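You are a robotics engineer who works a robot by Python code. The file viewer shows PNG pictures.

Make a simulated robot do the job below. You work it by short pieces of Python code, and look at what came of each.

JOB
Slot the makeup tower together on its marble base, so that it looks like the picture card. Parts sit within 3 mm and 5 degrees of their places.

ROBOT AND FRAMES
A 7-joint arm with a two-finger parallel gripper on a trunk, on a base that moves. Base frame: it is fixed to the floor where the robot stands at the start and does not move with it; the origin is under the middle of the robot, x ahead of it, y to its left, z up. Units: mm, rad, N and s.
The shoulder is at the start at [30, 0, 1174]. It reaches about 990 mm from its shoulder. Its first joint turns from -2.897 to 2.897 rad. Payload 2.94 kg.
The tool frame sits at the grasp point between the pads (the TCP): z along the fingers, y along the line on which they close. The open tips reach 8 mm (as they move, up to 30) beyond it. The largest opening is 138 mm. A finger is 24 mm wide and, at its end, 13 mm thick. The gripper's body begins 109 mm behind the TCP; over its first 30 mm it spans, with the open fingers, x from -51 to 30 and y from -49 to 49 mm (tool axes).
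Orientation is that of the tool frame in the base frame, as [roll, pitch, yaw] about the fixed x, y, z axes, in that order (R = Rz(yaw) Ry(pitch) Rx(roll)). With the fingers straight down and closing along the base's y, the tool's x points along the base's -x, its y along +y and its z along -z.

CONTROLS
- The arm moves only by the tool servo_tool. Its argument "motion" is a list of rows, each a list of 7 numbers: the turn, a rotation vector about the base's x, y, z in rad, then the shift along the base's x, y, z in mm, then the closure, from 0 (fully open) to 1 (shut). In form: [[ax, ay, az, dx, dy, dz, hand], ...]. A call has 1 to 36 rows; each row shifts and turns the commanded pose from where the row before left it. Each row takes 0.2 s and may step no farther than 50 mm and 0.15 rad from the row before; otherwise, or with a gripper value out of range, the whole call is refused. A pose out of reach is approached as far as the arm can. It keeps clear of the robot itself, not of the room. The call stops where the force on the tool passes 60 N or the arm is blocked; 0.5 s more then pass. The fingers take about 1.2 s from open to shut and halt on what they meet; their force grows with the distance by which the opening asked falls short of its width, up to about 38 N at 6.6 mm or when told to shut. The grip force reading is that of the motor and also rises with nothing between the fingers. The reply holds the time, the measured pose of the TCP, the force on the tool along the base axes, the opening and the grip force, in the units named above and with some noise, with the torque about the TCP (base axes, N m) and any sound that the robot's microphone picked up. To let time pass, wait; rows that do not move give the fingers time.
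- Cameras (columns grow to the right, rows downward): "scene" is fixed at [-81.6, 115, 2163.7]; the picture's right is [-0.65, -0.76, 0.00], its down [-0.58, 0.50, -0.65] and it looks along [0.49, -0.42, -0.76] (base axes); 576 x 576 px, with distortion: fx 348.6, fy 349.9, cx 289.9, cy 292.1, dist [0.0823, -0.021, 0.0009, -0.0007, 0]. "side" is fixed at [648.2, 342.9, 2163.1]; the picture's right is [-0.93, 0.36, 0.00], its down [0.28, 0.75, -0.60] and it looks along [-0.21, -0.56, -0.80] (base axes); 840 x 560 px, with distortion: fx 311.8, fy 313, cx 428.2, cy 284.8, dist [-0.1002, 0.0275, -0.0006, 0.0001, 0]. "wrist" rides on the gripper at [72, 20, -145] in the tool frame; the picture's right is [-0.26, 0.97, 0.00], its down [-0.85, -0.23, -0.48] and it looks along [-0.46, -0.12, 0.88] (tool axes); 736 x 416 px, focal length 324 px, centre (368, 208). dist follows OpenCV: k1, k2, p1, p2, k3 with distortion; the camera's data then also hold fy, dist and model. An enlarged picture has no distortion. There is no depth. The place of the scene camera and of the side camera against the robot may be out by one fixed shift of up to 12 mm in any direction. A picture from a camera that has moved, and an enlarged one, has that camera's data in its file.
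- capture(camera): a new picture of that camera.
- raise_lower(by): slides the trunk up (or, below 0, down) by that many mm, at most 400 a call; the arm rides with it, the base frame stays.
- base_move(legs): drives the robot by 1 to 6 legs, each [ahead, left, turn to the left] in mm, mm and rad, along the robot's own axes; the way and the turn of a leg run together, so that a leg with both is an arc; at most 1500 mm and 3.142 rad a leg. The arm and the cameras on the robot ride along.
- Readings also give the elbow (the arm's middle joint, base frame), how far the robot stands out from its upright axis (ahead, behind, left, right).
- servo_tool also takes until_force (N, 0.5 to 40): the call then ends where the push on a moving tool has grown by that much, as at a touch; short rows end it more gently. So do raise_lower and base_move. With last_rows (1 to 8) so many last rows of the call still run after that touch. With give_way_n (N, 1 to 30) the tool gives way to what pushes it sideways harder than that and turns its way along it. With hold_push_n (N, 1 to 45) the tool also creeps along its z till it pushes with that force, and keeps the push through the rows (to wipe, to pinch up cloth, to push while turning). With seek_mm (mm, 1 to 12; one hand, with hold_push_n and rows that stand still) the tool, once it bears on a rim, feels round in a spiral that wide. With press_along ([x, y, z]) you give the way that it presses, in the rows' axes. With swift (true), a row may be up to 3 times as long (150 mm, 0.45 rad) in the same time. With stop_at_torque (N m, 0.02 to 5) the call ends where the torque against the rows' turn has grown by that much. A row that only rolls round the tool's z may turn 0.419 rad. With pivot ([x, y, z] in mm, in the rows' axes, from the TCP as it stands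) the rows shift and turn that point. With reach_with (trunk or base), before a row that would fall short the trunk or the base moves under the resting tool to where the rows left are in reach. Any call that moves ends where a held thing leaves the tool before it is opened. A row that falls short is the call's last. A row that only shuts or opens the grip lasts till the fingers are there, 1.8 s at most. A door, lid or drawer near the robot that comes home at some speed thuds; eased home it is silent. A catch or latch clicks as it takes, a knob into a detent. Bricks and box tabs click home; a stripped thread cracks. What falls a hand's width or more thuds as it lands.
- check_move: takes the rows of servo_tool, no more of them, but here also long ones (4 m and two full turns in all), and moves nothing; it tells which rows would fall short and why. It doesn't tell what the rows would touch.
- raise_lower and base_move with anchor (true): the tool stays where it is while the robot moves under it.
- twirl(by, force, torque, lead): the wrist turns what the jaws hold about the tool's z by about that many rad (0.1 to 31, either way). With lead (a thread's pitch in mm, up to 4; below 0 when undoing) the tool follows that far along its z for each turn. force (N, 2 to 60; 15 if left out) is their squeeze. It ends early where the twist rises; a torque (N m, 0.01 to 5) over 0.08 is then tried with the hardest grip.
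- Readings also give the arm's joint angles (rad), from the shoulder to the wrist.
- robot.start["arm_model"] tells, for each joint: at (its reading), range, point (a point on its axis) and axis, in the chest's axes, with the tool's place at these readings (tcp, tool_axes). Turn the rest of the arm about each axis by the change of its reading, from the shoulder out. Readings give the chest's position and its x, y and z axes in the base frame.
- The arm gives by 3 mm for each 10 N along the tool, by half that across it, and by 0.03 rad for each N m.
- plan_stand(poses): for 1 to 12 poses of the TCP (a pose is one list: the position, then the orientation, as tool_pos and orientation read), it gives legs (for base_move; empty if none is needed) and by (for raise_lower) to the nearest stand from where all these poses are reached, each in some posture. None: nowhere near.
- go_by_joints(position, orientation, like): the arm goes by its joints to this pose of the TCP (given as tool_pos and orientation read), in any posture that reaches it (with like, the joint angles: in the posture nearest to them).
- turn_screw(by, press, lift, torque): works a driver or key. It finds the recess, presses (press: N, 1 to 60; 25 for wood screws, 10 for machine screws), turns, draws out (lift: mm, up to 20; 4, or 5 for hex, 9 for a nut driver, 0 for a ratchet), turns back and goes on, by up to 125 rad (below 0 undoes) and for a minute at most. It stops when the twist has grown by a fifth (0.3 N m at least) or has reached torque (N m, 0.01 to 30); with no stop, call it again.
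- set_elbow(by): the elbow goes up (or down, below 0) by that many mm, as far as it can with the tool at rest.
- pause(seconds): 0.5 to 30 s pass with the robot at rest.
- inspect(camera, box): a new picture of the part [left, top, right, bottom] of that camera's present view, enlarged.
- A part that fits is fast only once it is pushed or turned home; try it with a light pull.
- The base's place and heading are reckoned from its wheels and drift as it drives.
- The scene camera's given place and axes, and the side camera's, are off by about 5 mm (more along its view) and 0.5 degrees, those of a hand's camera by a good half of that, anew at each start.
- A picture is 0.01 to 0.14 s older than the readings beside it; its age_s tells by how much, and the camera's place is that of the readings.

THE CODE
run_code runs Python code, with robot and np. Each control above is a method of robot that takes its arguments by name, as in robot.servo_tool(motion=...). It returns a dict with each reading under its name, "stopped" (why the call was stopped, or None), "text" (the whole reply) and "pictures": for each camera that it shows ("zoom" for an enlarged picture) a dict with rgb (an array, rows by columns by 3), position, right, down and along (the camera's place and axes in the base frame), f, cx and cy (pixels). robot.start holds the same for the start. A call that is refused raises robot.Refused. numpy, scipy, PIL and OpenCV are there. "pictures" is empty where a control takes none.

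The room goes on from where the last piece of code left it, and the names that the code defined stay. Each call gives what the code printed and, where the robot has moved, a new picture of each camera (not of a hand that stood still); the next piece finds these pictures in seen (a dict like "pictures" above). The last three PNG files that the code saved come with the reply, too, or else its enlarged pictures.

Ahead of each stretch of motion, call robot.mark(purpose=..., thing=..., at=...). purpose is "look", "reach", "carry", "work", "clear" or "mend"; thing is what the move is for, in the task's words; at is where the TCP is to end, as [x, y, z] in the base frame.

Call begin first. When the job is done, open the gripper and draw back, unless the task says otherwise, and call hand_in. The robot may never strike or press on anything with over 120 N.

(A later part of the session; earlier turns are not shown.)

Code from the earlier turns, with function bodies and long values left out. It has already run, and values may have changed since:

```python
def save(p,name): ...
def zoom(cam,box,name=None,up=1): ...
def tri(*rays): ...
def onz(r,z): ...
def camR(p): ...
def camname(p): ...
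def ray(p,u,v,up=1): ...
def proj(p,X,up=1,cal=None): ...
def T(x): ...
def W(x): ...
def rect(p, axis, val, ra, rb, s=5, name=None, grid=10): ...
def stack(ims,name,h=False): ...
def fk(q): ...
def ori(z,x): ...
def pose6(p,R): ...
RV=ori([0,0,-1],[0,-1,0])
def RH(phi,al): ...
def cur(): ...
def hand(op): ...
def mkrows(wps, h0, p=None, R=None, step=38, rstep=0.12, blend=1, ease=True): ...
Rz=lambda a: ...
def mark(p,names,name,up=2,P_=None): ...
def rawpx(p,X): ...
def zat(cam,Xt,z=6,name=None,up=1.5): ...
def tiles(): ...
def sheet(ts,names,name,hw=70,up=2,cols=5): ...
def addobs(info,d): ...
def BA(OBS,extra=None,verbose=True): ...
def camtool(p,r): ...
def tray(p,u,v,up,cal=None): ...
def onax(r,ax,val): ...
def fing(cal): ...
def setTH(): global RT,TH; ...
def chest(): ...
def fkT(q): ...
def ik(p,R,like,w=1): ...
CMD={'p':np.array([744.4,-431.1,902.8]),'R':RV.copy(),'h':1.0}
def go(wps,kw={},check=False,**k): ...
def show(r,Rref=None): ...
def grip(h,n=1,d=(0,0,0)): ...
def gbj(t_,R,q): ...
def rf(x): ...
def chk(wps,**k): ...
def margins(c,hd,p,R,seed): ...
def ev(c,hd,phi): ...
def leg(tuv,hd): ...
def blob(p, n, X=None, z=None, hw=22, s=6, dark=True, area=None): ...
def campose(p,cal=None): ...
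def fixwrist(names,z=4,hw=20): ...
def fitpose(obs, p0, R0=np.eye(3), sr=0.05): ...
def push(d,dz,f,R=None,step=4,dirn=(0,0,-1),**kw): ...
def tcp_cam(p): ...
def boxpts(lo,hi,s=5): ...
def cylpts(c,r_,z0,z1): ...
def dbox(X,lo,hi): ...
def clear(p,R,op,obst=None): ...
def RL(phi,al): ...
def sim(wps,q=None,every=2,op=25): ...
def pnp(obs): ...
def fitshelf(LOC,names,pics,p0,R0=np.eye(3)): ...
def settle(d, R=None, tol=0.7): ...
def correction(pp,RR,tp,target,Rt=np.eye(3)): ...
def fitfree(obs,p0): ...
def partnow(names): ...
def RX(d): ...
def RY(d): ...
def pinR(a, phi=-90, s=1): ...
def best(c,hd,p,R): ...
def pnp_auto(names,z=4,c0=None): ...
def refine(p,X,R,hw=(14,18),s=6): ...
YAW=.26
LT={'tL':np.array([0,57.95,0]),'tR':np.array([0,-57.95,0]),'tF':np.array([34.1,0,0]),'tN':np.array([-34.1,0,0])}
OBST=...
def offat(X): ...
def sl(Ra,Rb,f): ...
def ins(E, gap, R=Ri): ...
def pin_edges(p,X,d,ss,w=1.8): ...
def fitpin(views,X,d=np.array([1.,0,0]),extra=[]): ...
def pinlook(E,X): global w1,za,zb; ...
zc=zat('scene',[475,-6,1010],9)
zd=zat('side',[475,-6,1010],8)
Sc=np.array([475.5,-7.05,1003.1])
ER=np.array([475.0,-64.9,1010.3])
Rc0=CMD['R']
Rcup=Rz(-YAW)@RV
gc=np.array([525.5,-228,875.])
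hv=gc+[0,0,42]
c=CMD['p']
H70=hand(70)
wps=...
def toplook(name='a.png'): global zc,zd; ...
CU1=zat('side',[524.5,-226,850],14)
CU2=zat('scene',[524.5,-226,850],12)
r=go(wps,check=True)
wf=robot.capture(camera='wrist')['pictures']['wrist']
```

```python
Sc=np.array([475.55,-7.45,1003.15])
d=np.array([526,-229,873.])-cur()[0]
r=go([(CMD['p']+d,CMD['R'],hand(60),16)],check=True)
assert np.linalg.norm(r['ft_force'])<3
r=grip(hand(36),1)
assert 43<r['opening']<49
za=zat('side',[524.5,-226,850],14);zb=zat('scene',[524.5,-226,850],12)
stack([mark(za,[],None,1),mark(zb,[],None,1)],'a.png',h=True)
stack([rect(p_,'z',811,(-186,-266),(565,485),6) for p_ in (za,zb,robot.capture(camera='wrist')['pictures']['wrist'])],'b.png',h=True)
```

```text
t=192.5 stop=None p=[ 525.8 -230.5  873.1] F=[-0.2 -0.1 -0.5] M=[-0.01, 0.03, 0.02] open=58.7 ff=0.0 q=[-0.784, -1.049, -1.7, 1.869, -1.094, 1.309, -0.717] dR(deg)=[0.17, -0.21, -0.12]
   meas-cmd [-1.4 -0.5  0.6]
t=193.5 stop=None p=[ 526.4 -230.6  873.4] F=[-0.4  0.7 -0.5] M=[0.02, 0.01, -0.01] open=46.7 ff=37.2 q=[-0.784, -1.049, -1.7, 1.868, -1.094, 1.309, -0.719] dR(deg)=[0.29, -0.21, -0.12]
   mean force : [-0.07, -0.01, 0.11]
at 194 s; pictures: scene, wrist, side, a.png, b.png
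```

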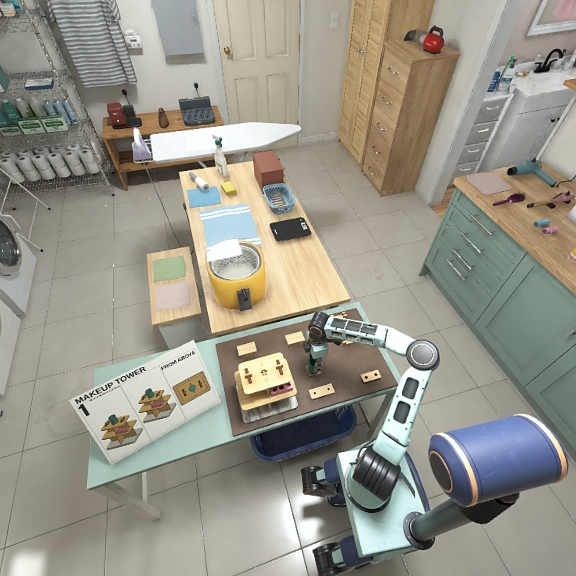

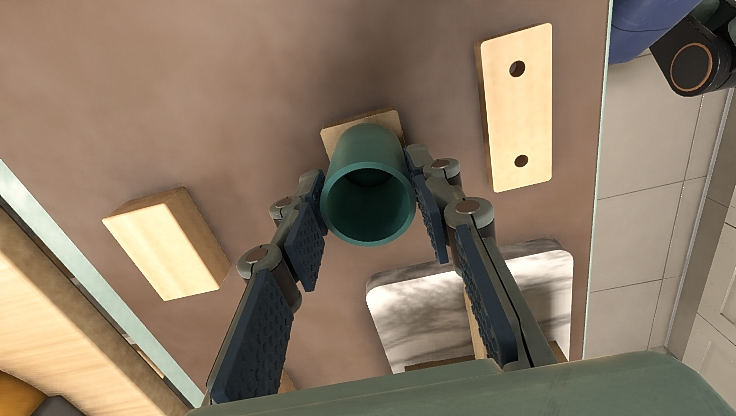

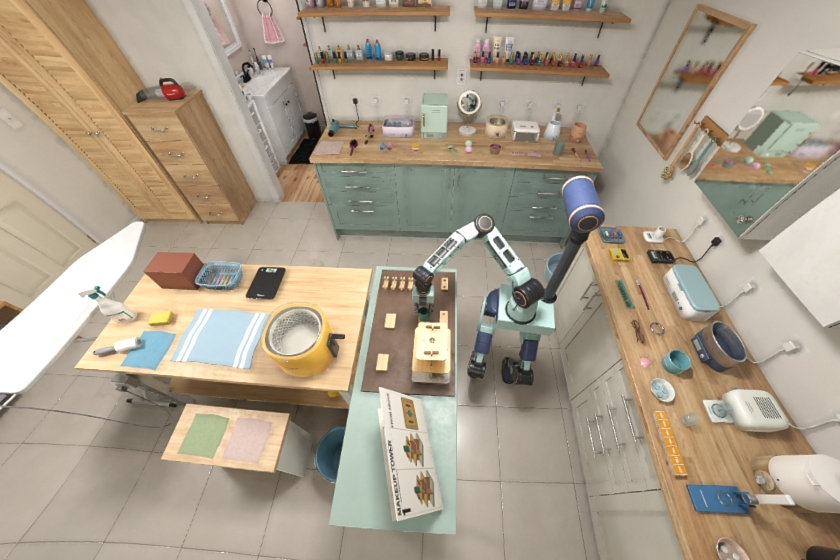

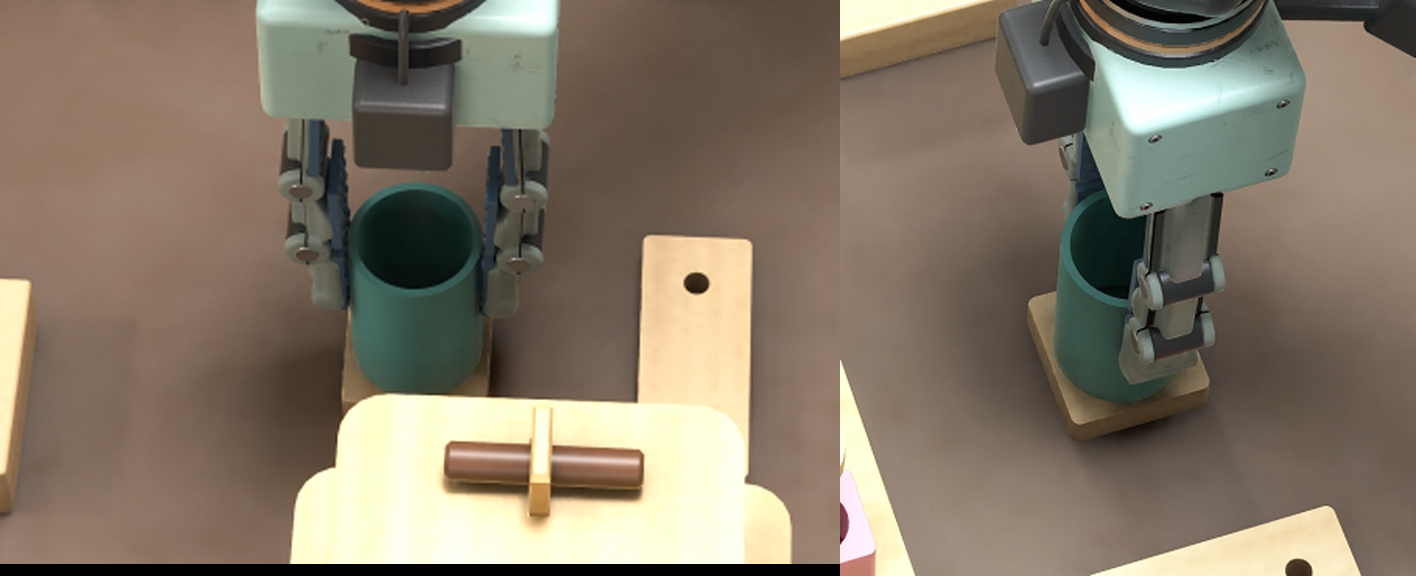

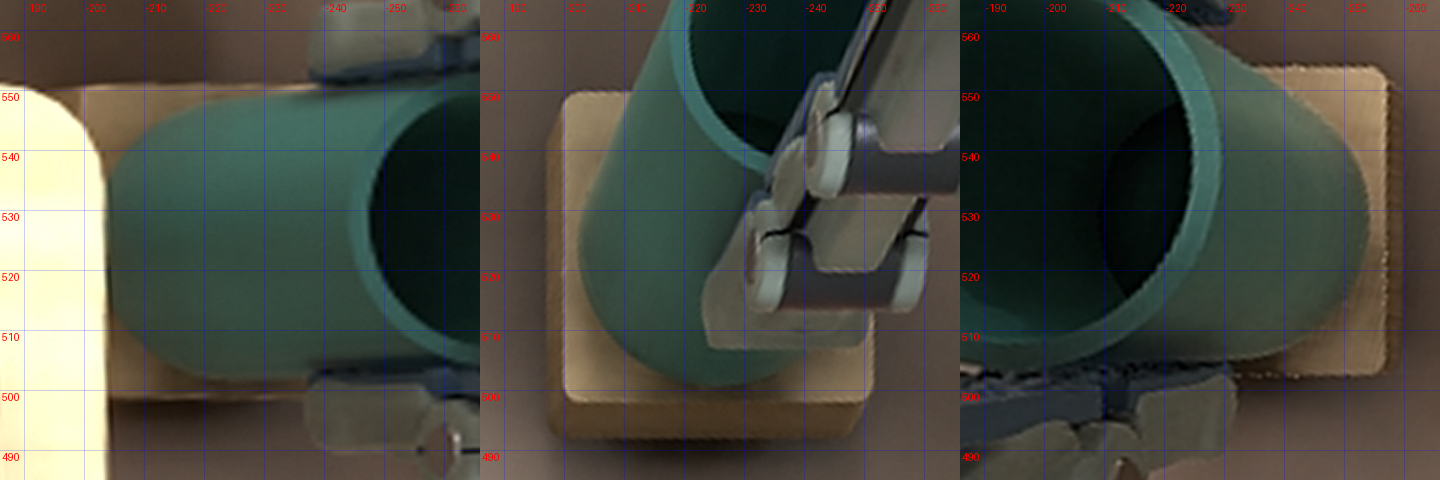

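```python
c=CMD['p'];h=CMD['h'];Rn=CMD['R'];hv=np.array([477.6,-11.5,1082.])
robot.mark(purpose="carry",thing="teal cup",at=[float(a) for a in W(hv-[0,0,14])])
wps=[(c+[0,0,22],Rn,h,14),(np.array([520,-205,1040.]),Rn,h),(np.array([505,-150,1112.]),Rn,h),(np.array([486,-55,1120.]),Rn,h),(hv+[1,-8,26],Rn,h,30),(hv,Rn,h,14)]
r=go(wps,check=True)
def cuplook(zr):
    global za,zb
    za=zat('side',[475,-7,1040],12);zb=zat('scene',[475,-7,1040],10)
    stack([mark(za,[],None,1),mark(zb,[],None,1)],'a.png',h=True)
    stack([rect(p_,'z',zr,(28,-42),(510,440),10,grid=5) for p_ in (za,zb)],'b.png',h=True)
    stack([rect(p_,'z',zr-70,(28,-42),(510,440),10,grid=5) for p_ in (za,zb)],'c.png',h=True)
cuplook(1087.3)
```

```text
t=197.0 stop=None p=[ 478.2  -12.6 1083. ] F=[ 0.2 -0.6 -0.4] M=[0.02, 0.04, 0.0] open=46.7 ff=37.0 q=[-1.267, -0.737, -1.569, 1.494, -0.74, 1.623, -0.485] dR(deg)=[0.17, -0.21, -0.12]
   meas-cmd [ 0.6 -1.1  1. ]
at 197 s; pictures: scene, wrist, side, a.png, b.png, c.png
```

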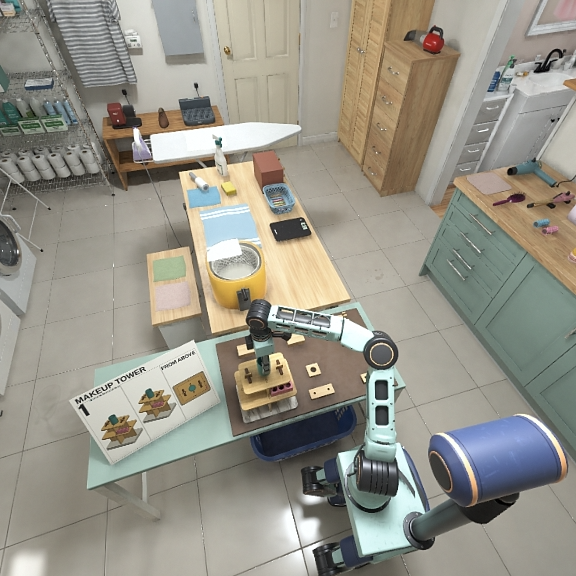

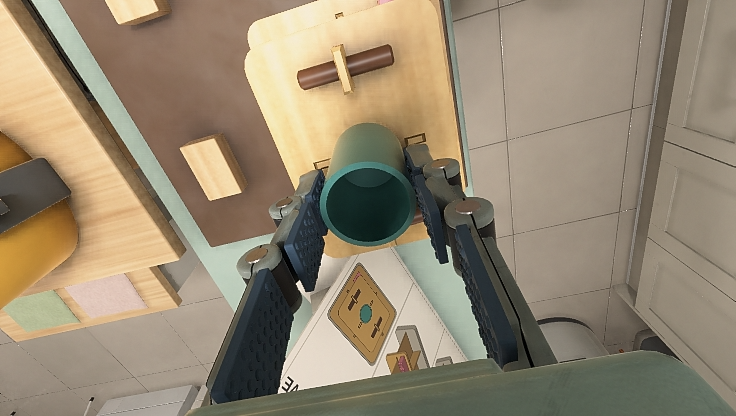

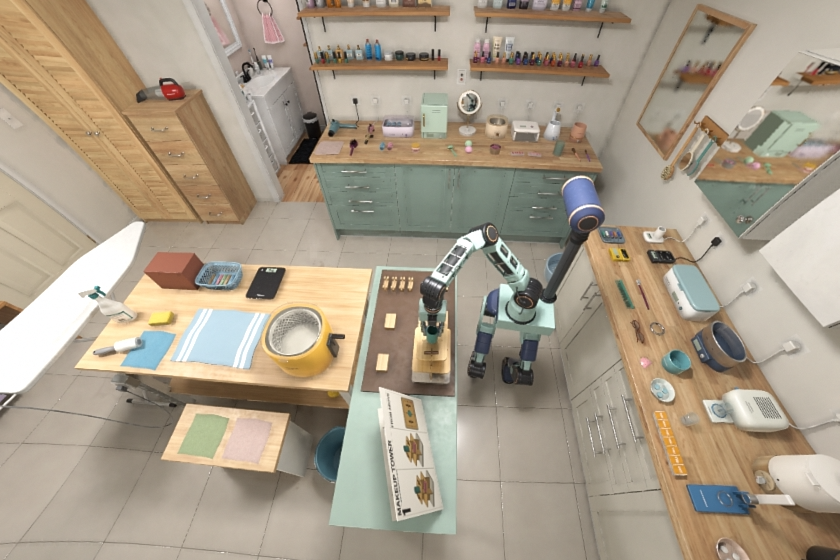

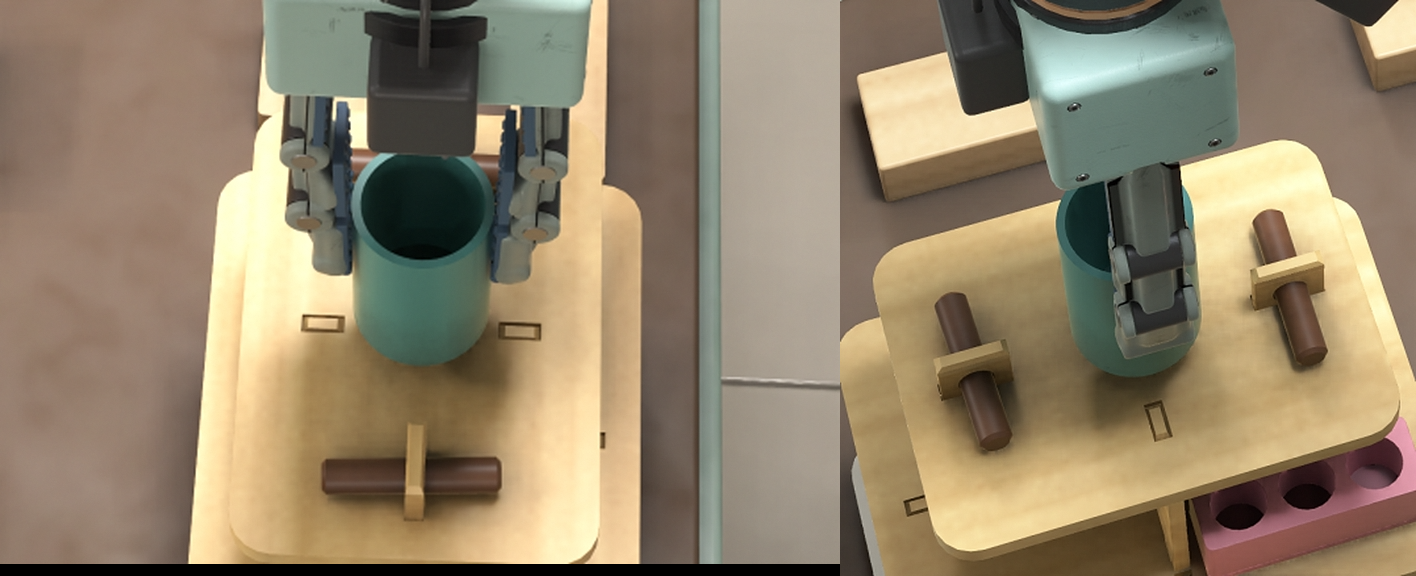

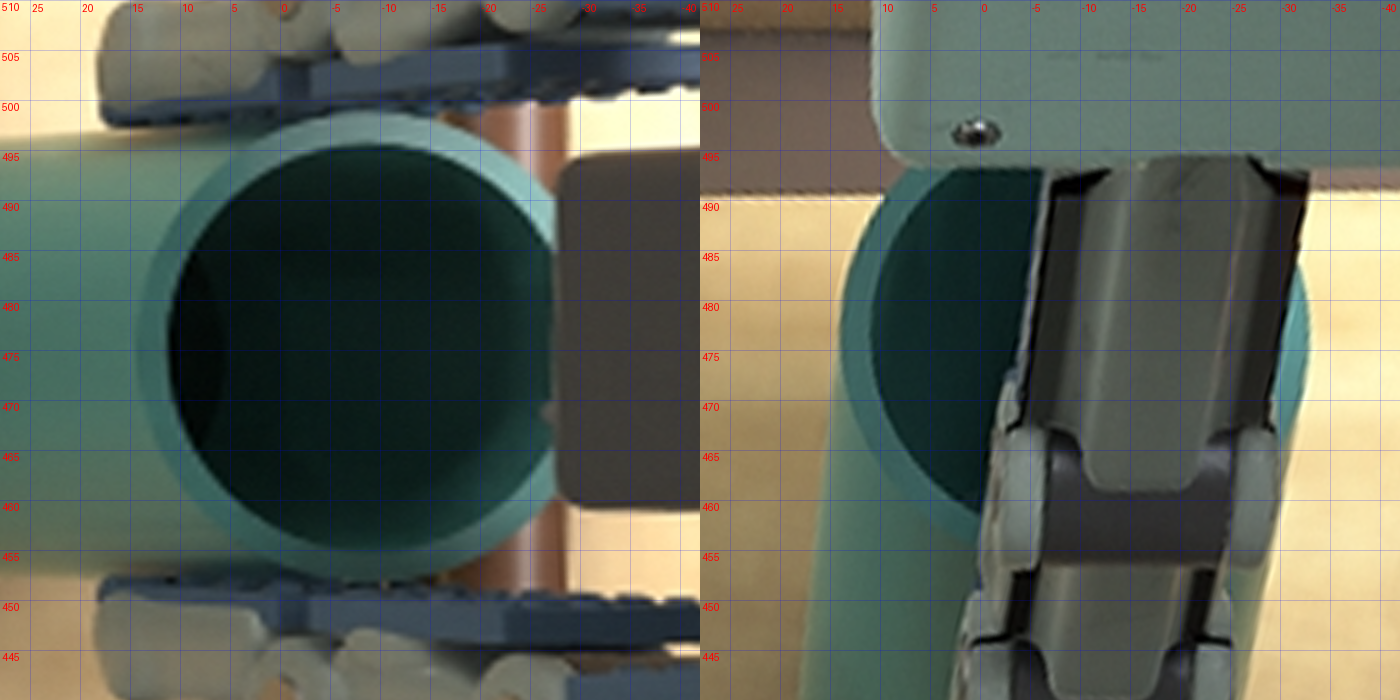

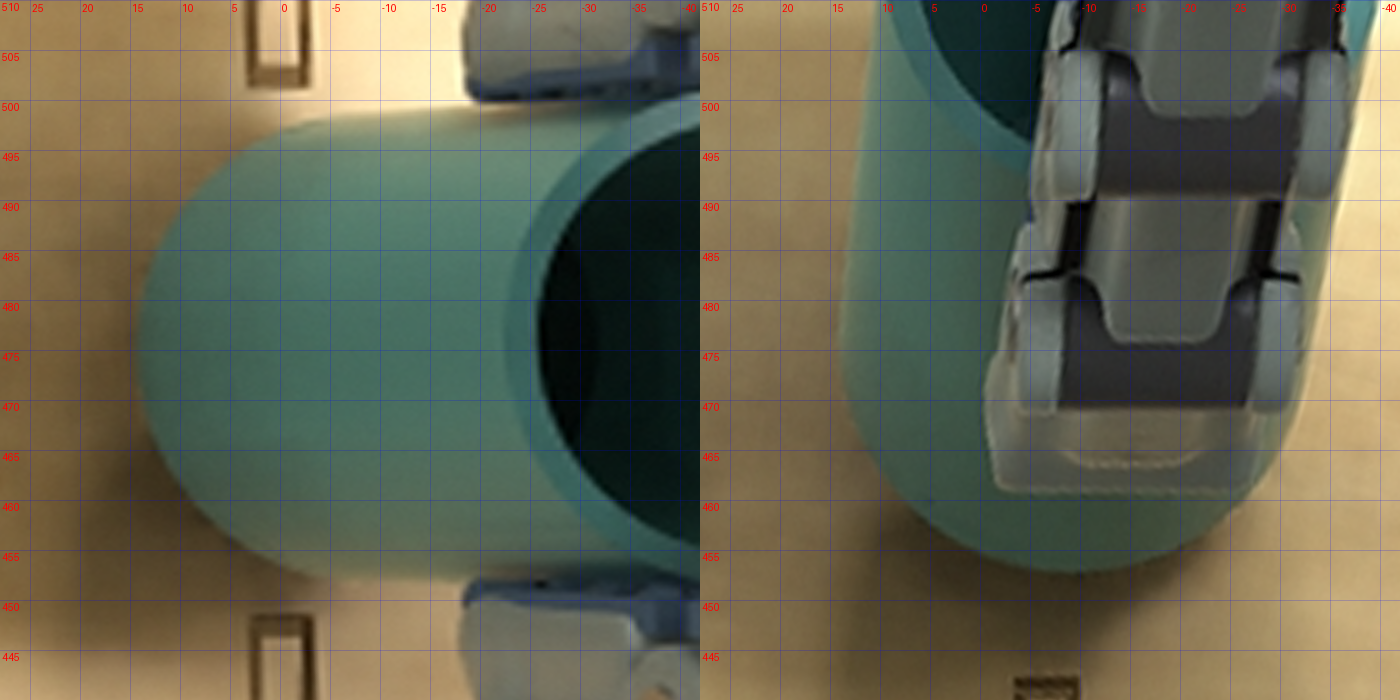

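```python
r=push(np.array([0,1.6,-1]),4.5,3,step=4.5)
cuplook(1082.6)
```

```text
t=197.8 stop=None p=[ 478.8  -12.3 1076.5] F=[-0.6  0.5 -0.8] M=[0.0, 0.0, -0.01] open=46.7 ff=38.0 q=[-1.267, -0.742, -1.573, 1.506, -0.744, 1.611, -0.48] dR(deg)=[0.17, -0.21, -0.12]
  moved [ 0.6  0.4 -6.5]
at 198 s; pictures: scene, wrist, side, a.png, b.png, c.png
```

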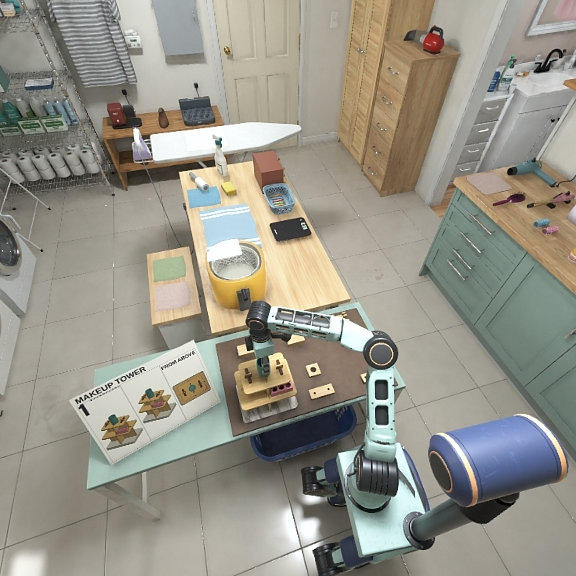

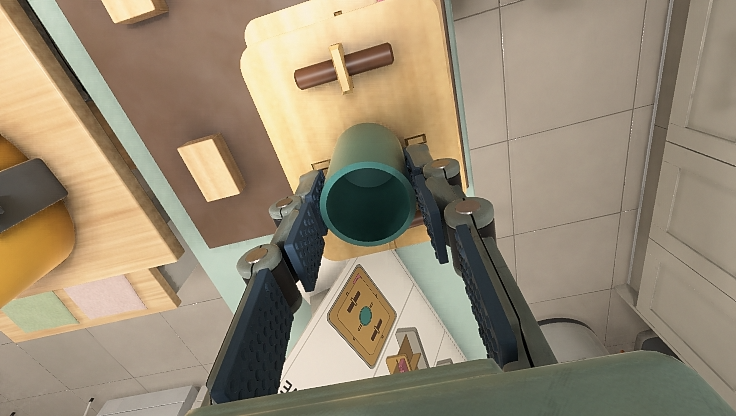

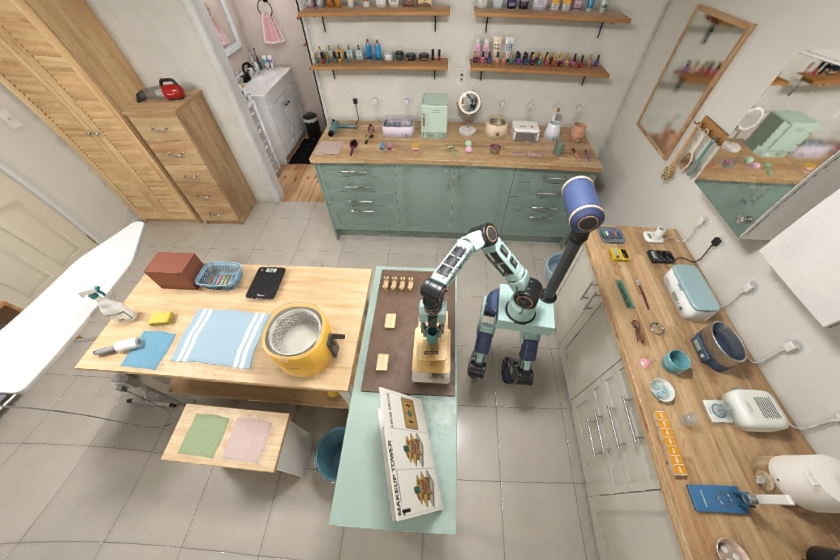

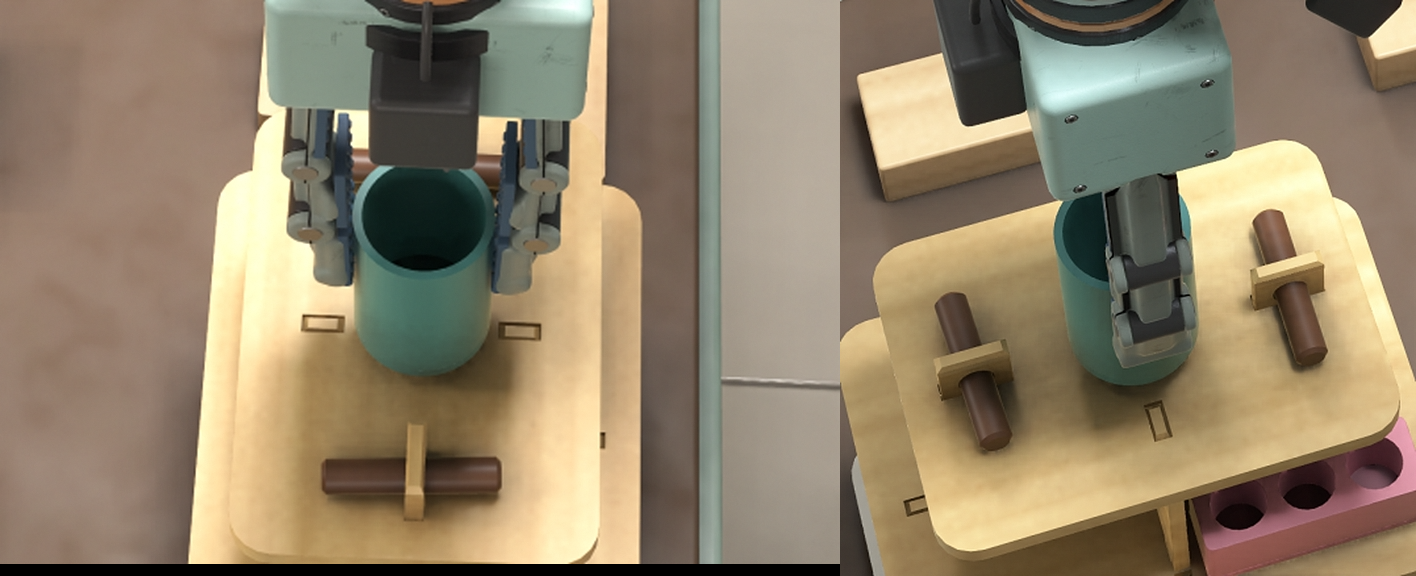

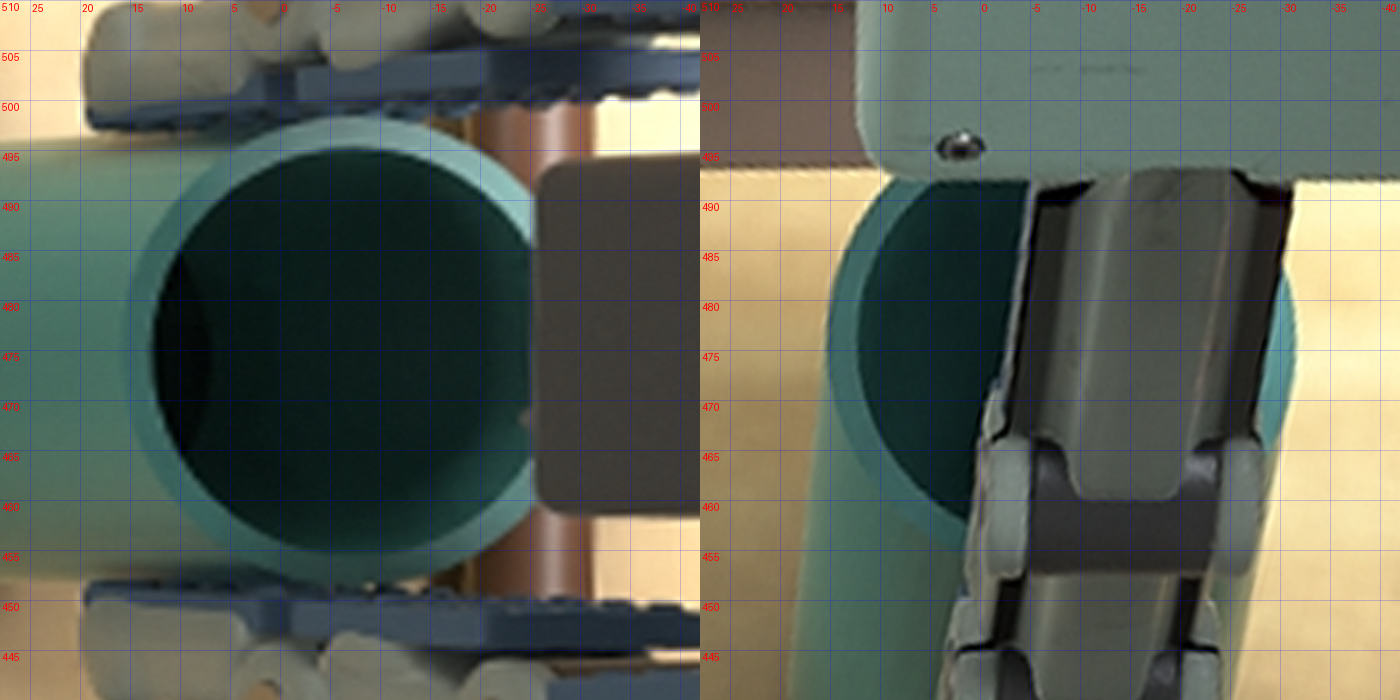

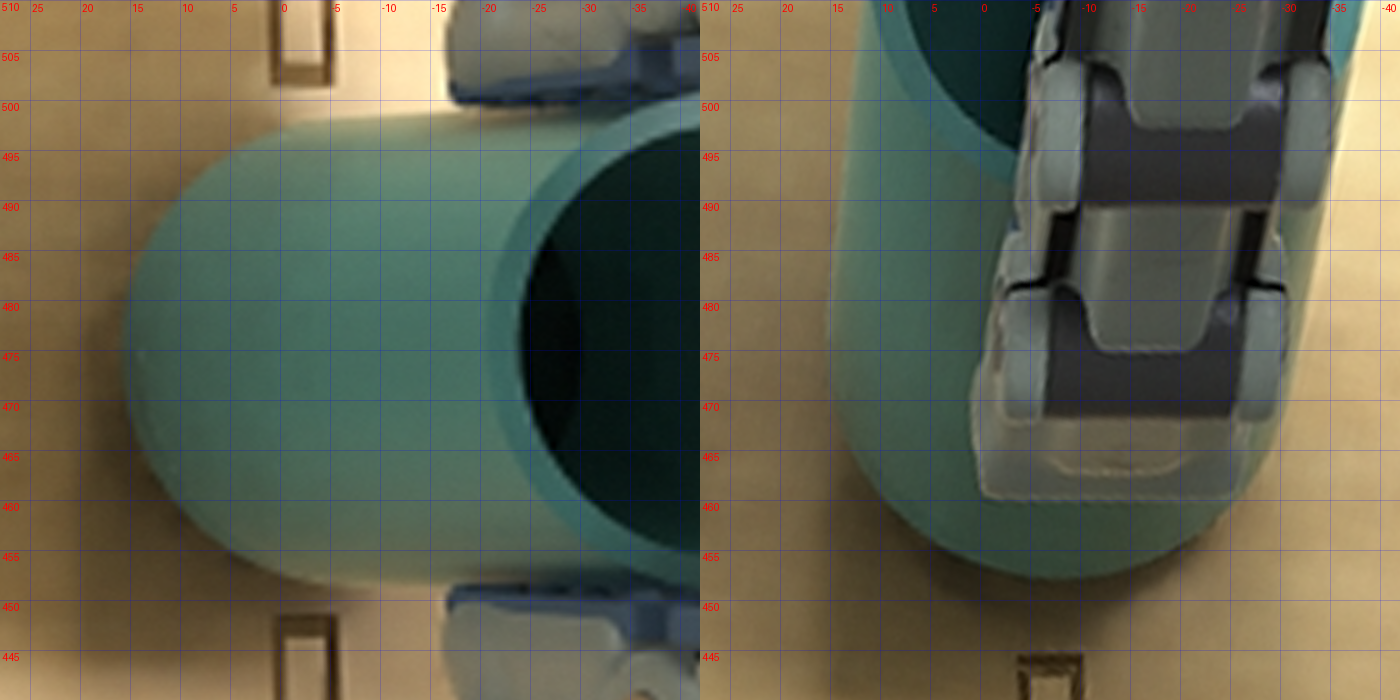

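```python
robot.mark(purpose="work",thing="teal cup",at=[float(a) for a in W(cur()[0]-[0,0,10])])
r=push(np.array([.15,.4,-.5]),11.5,5,step=2.9)
cuplook(1073.2)
```

```text
t=199.6 stop=stopped in row 5: the force on the tool changed by as much as was asked; the commanded pose now lies on the row's line, as far along as the tool got p=[ 477.3   -9.  1067.6] F=[ 0.2  0.7 -0.5] M=[0.0, -0.05, -0.02] open=46.7 ff=36.2 q=[-1.271, -0.747, -1.583, 1.527, -0.75, 1.59, -0.469] dR(deg)=[0.17, -0.32, -0.12]
   stopped in row 5 : the force on the tool changed by as much as was asked; the commanded pose now lies on the row's line, as far along as the tool got
  moved [-1.5  3.3 -8.9]
at 200 s; pictures: scene, wrist, side, a.png, b.png, c.png
```

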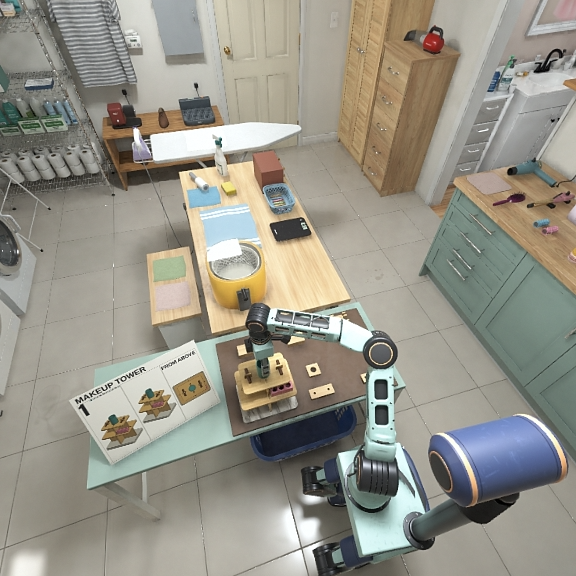

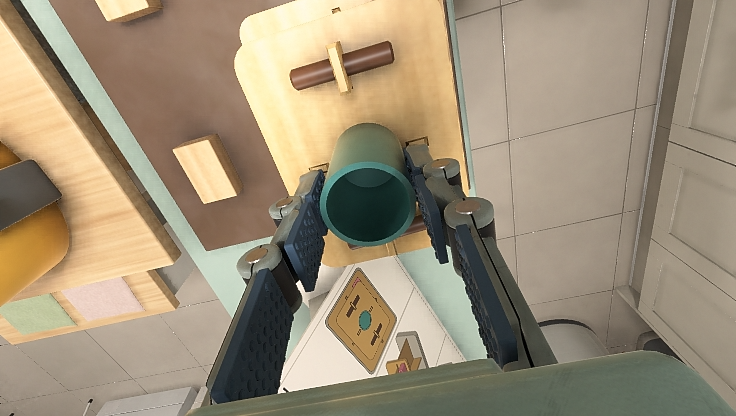

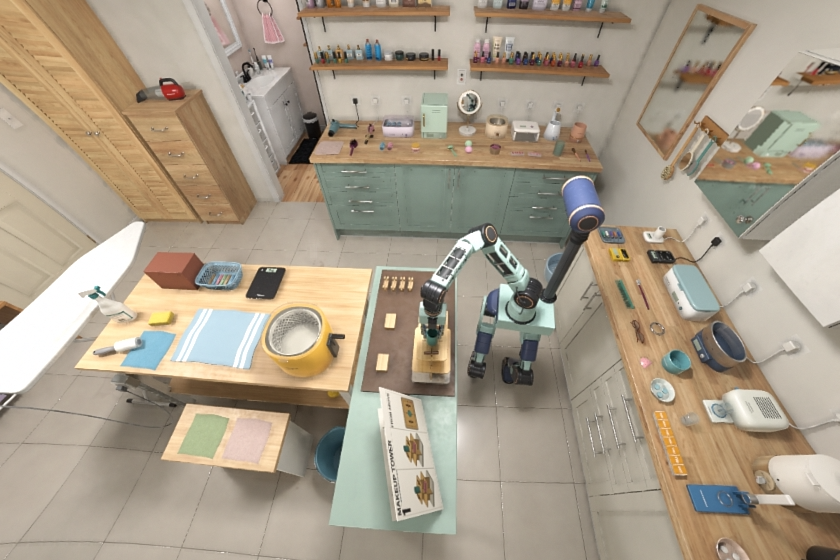

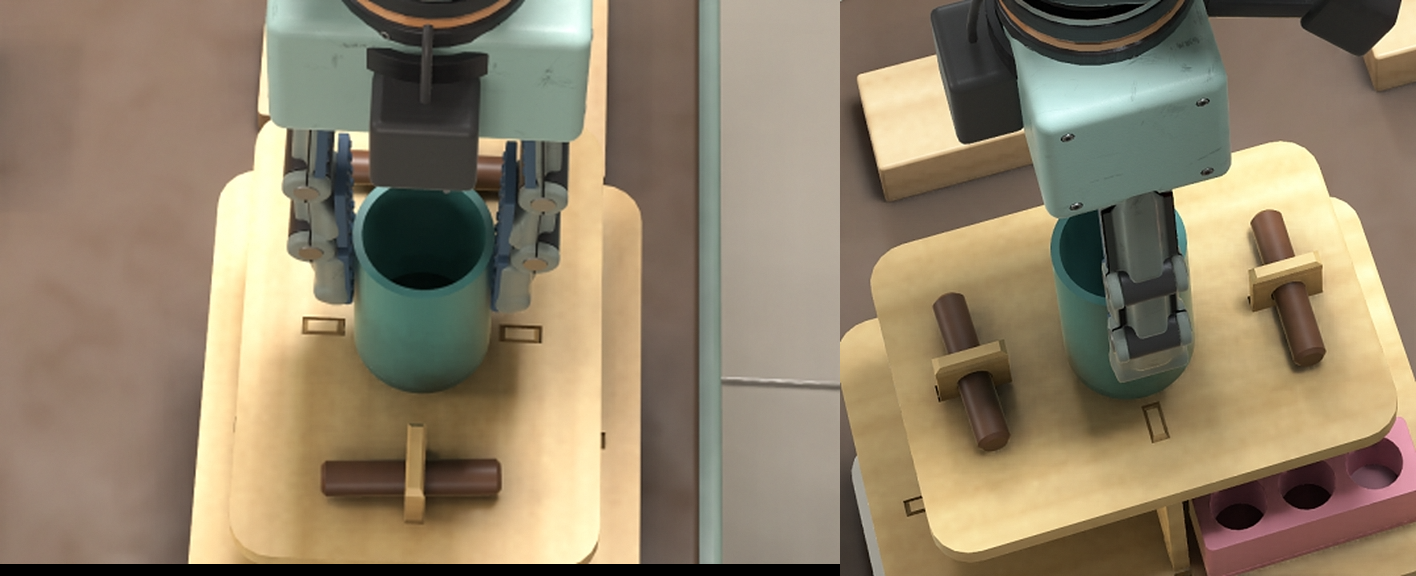

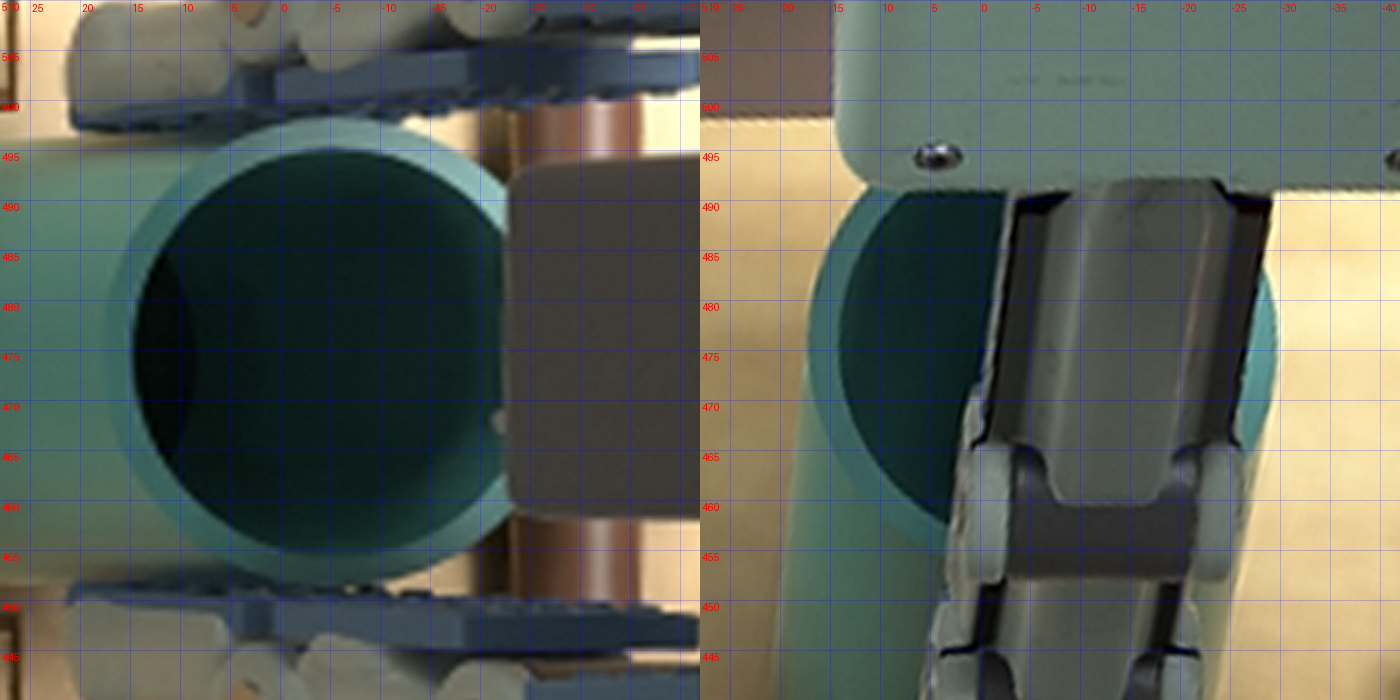

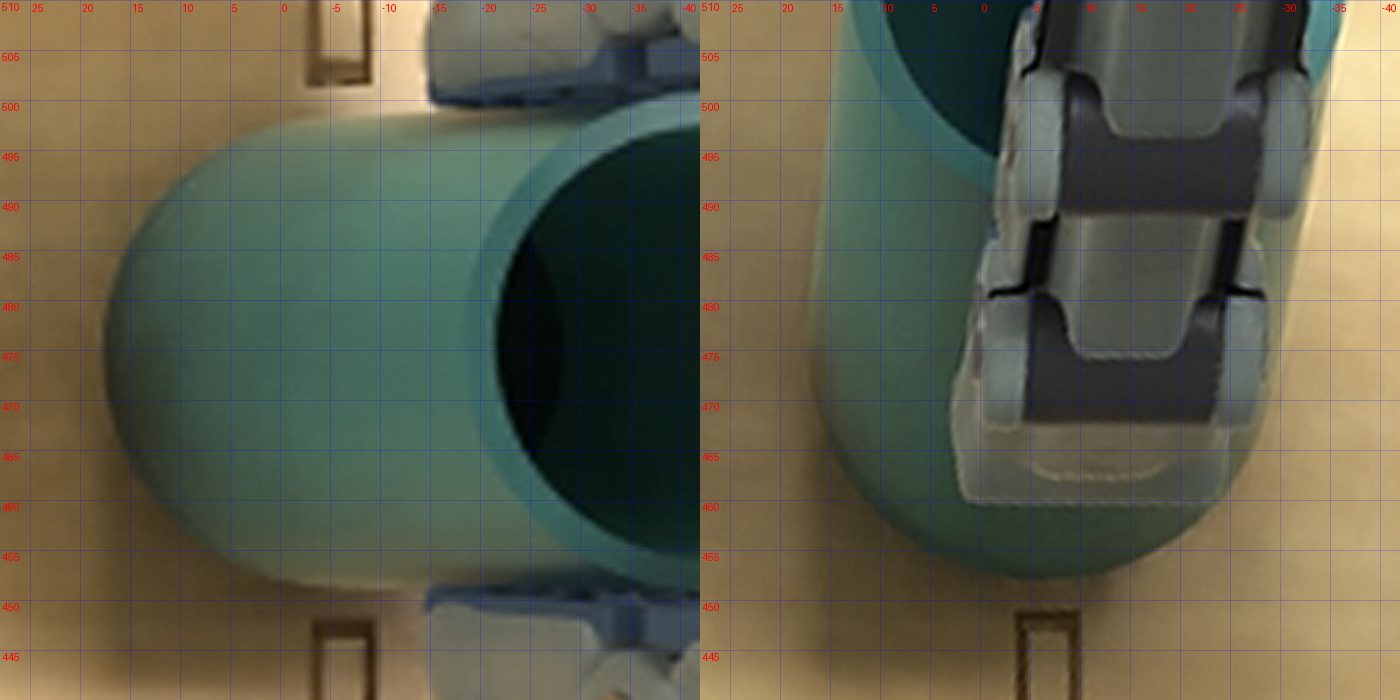

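```python
end=np.array([430,-170,1160.])
robot.mark(purpose="clear",thing="teal cup",at=[float(a) for a in W(end)])
r=grip(hand(66),0)
assert r['opening']>58
c=CMD['p'];Rn=CMD['R']
r=go([(c+[0,-4,45],Rn,hand(80),25),(c+[-10,-45,78],Rn,hand(110)),(end,Rn,0)],check=True)
toplook()
z1=zat('side',[475,-6,960],6,'b.png');z2=zat('scene',[490,170,940],3,'c.png',2.2)
pp,RR=fitshelf(LT,['tF','tN'],[zc,zd],Sc)
```

```text
t=200.4 stop=None p=[ 477.1   -8.9 1067.6] F=[-0.1 -0.1  0.2] M=[0.0, 0.0, 0.02] open=65.5 ff=0.0 q=[-1.271, -0.747, -1.581, 1.527, -0.75, 1.59, -0.469] dR(deg)=[0.0, 0.0, 0.0]
   mean force : [-0.06, -0.48, -0.02]
t=202.4 stop=None p=[ 433.3 -169.7 1159.1] F=[ 0.7 -0.3 -0.1] M=[-0.02, 0.01, -0.01] open=137.7 ff=0.0 q=[-0.67, -0.707, -1.168, 1.607, -0.661, 1.791, -0.695] dR(deg)=[0.17, -0.06, 0.11]
   meas-cmd [ 3.3  0.3 -0.9]
pos [475.3, -8.16, 1000.7] rot deg [-0.0, 4.04, -1.49] res [0.7, 0.0, 0.7]
pos [475.31, -8.2, 1000.57] rot deg [-0.0, 4.13, -1.55] res [0.7, 0.0, 0.7]
at 202 s; pictures: scene, wrist, side, a.png, b.png, c.png
```

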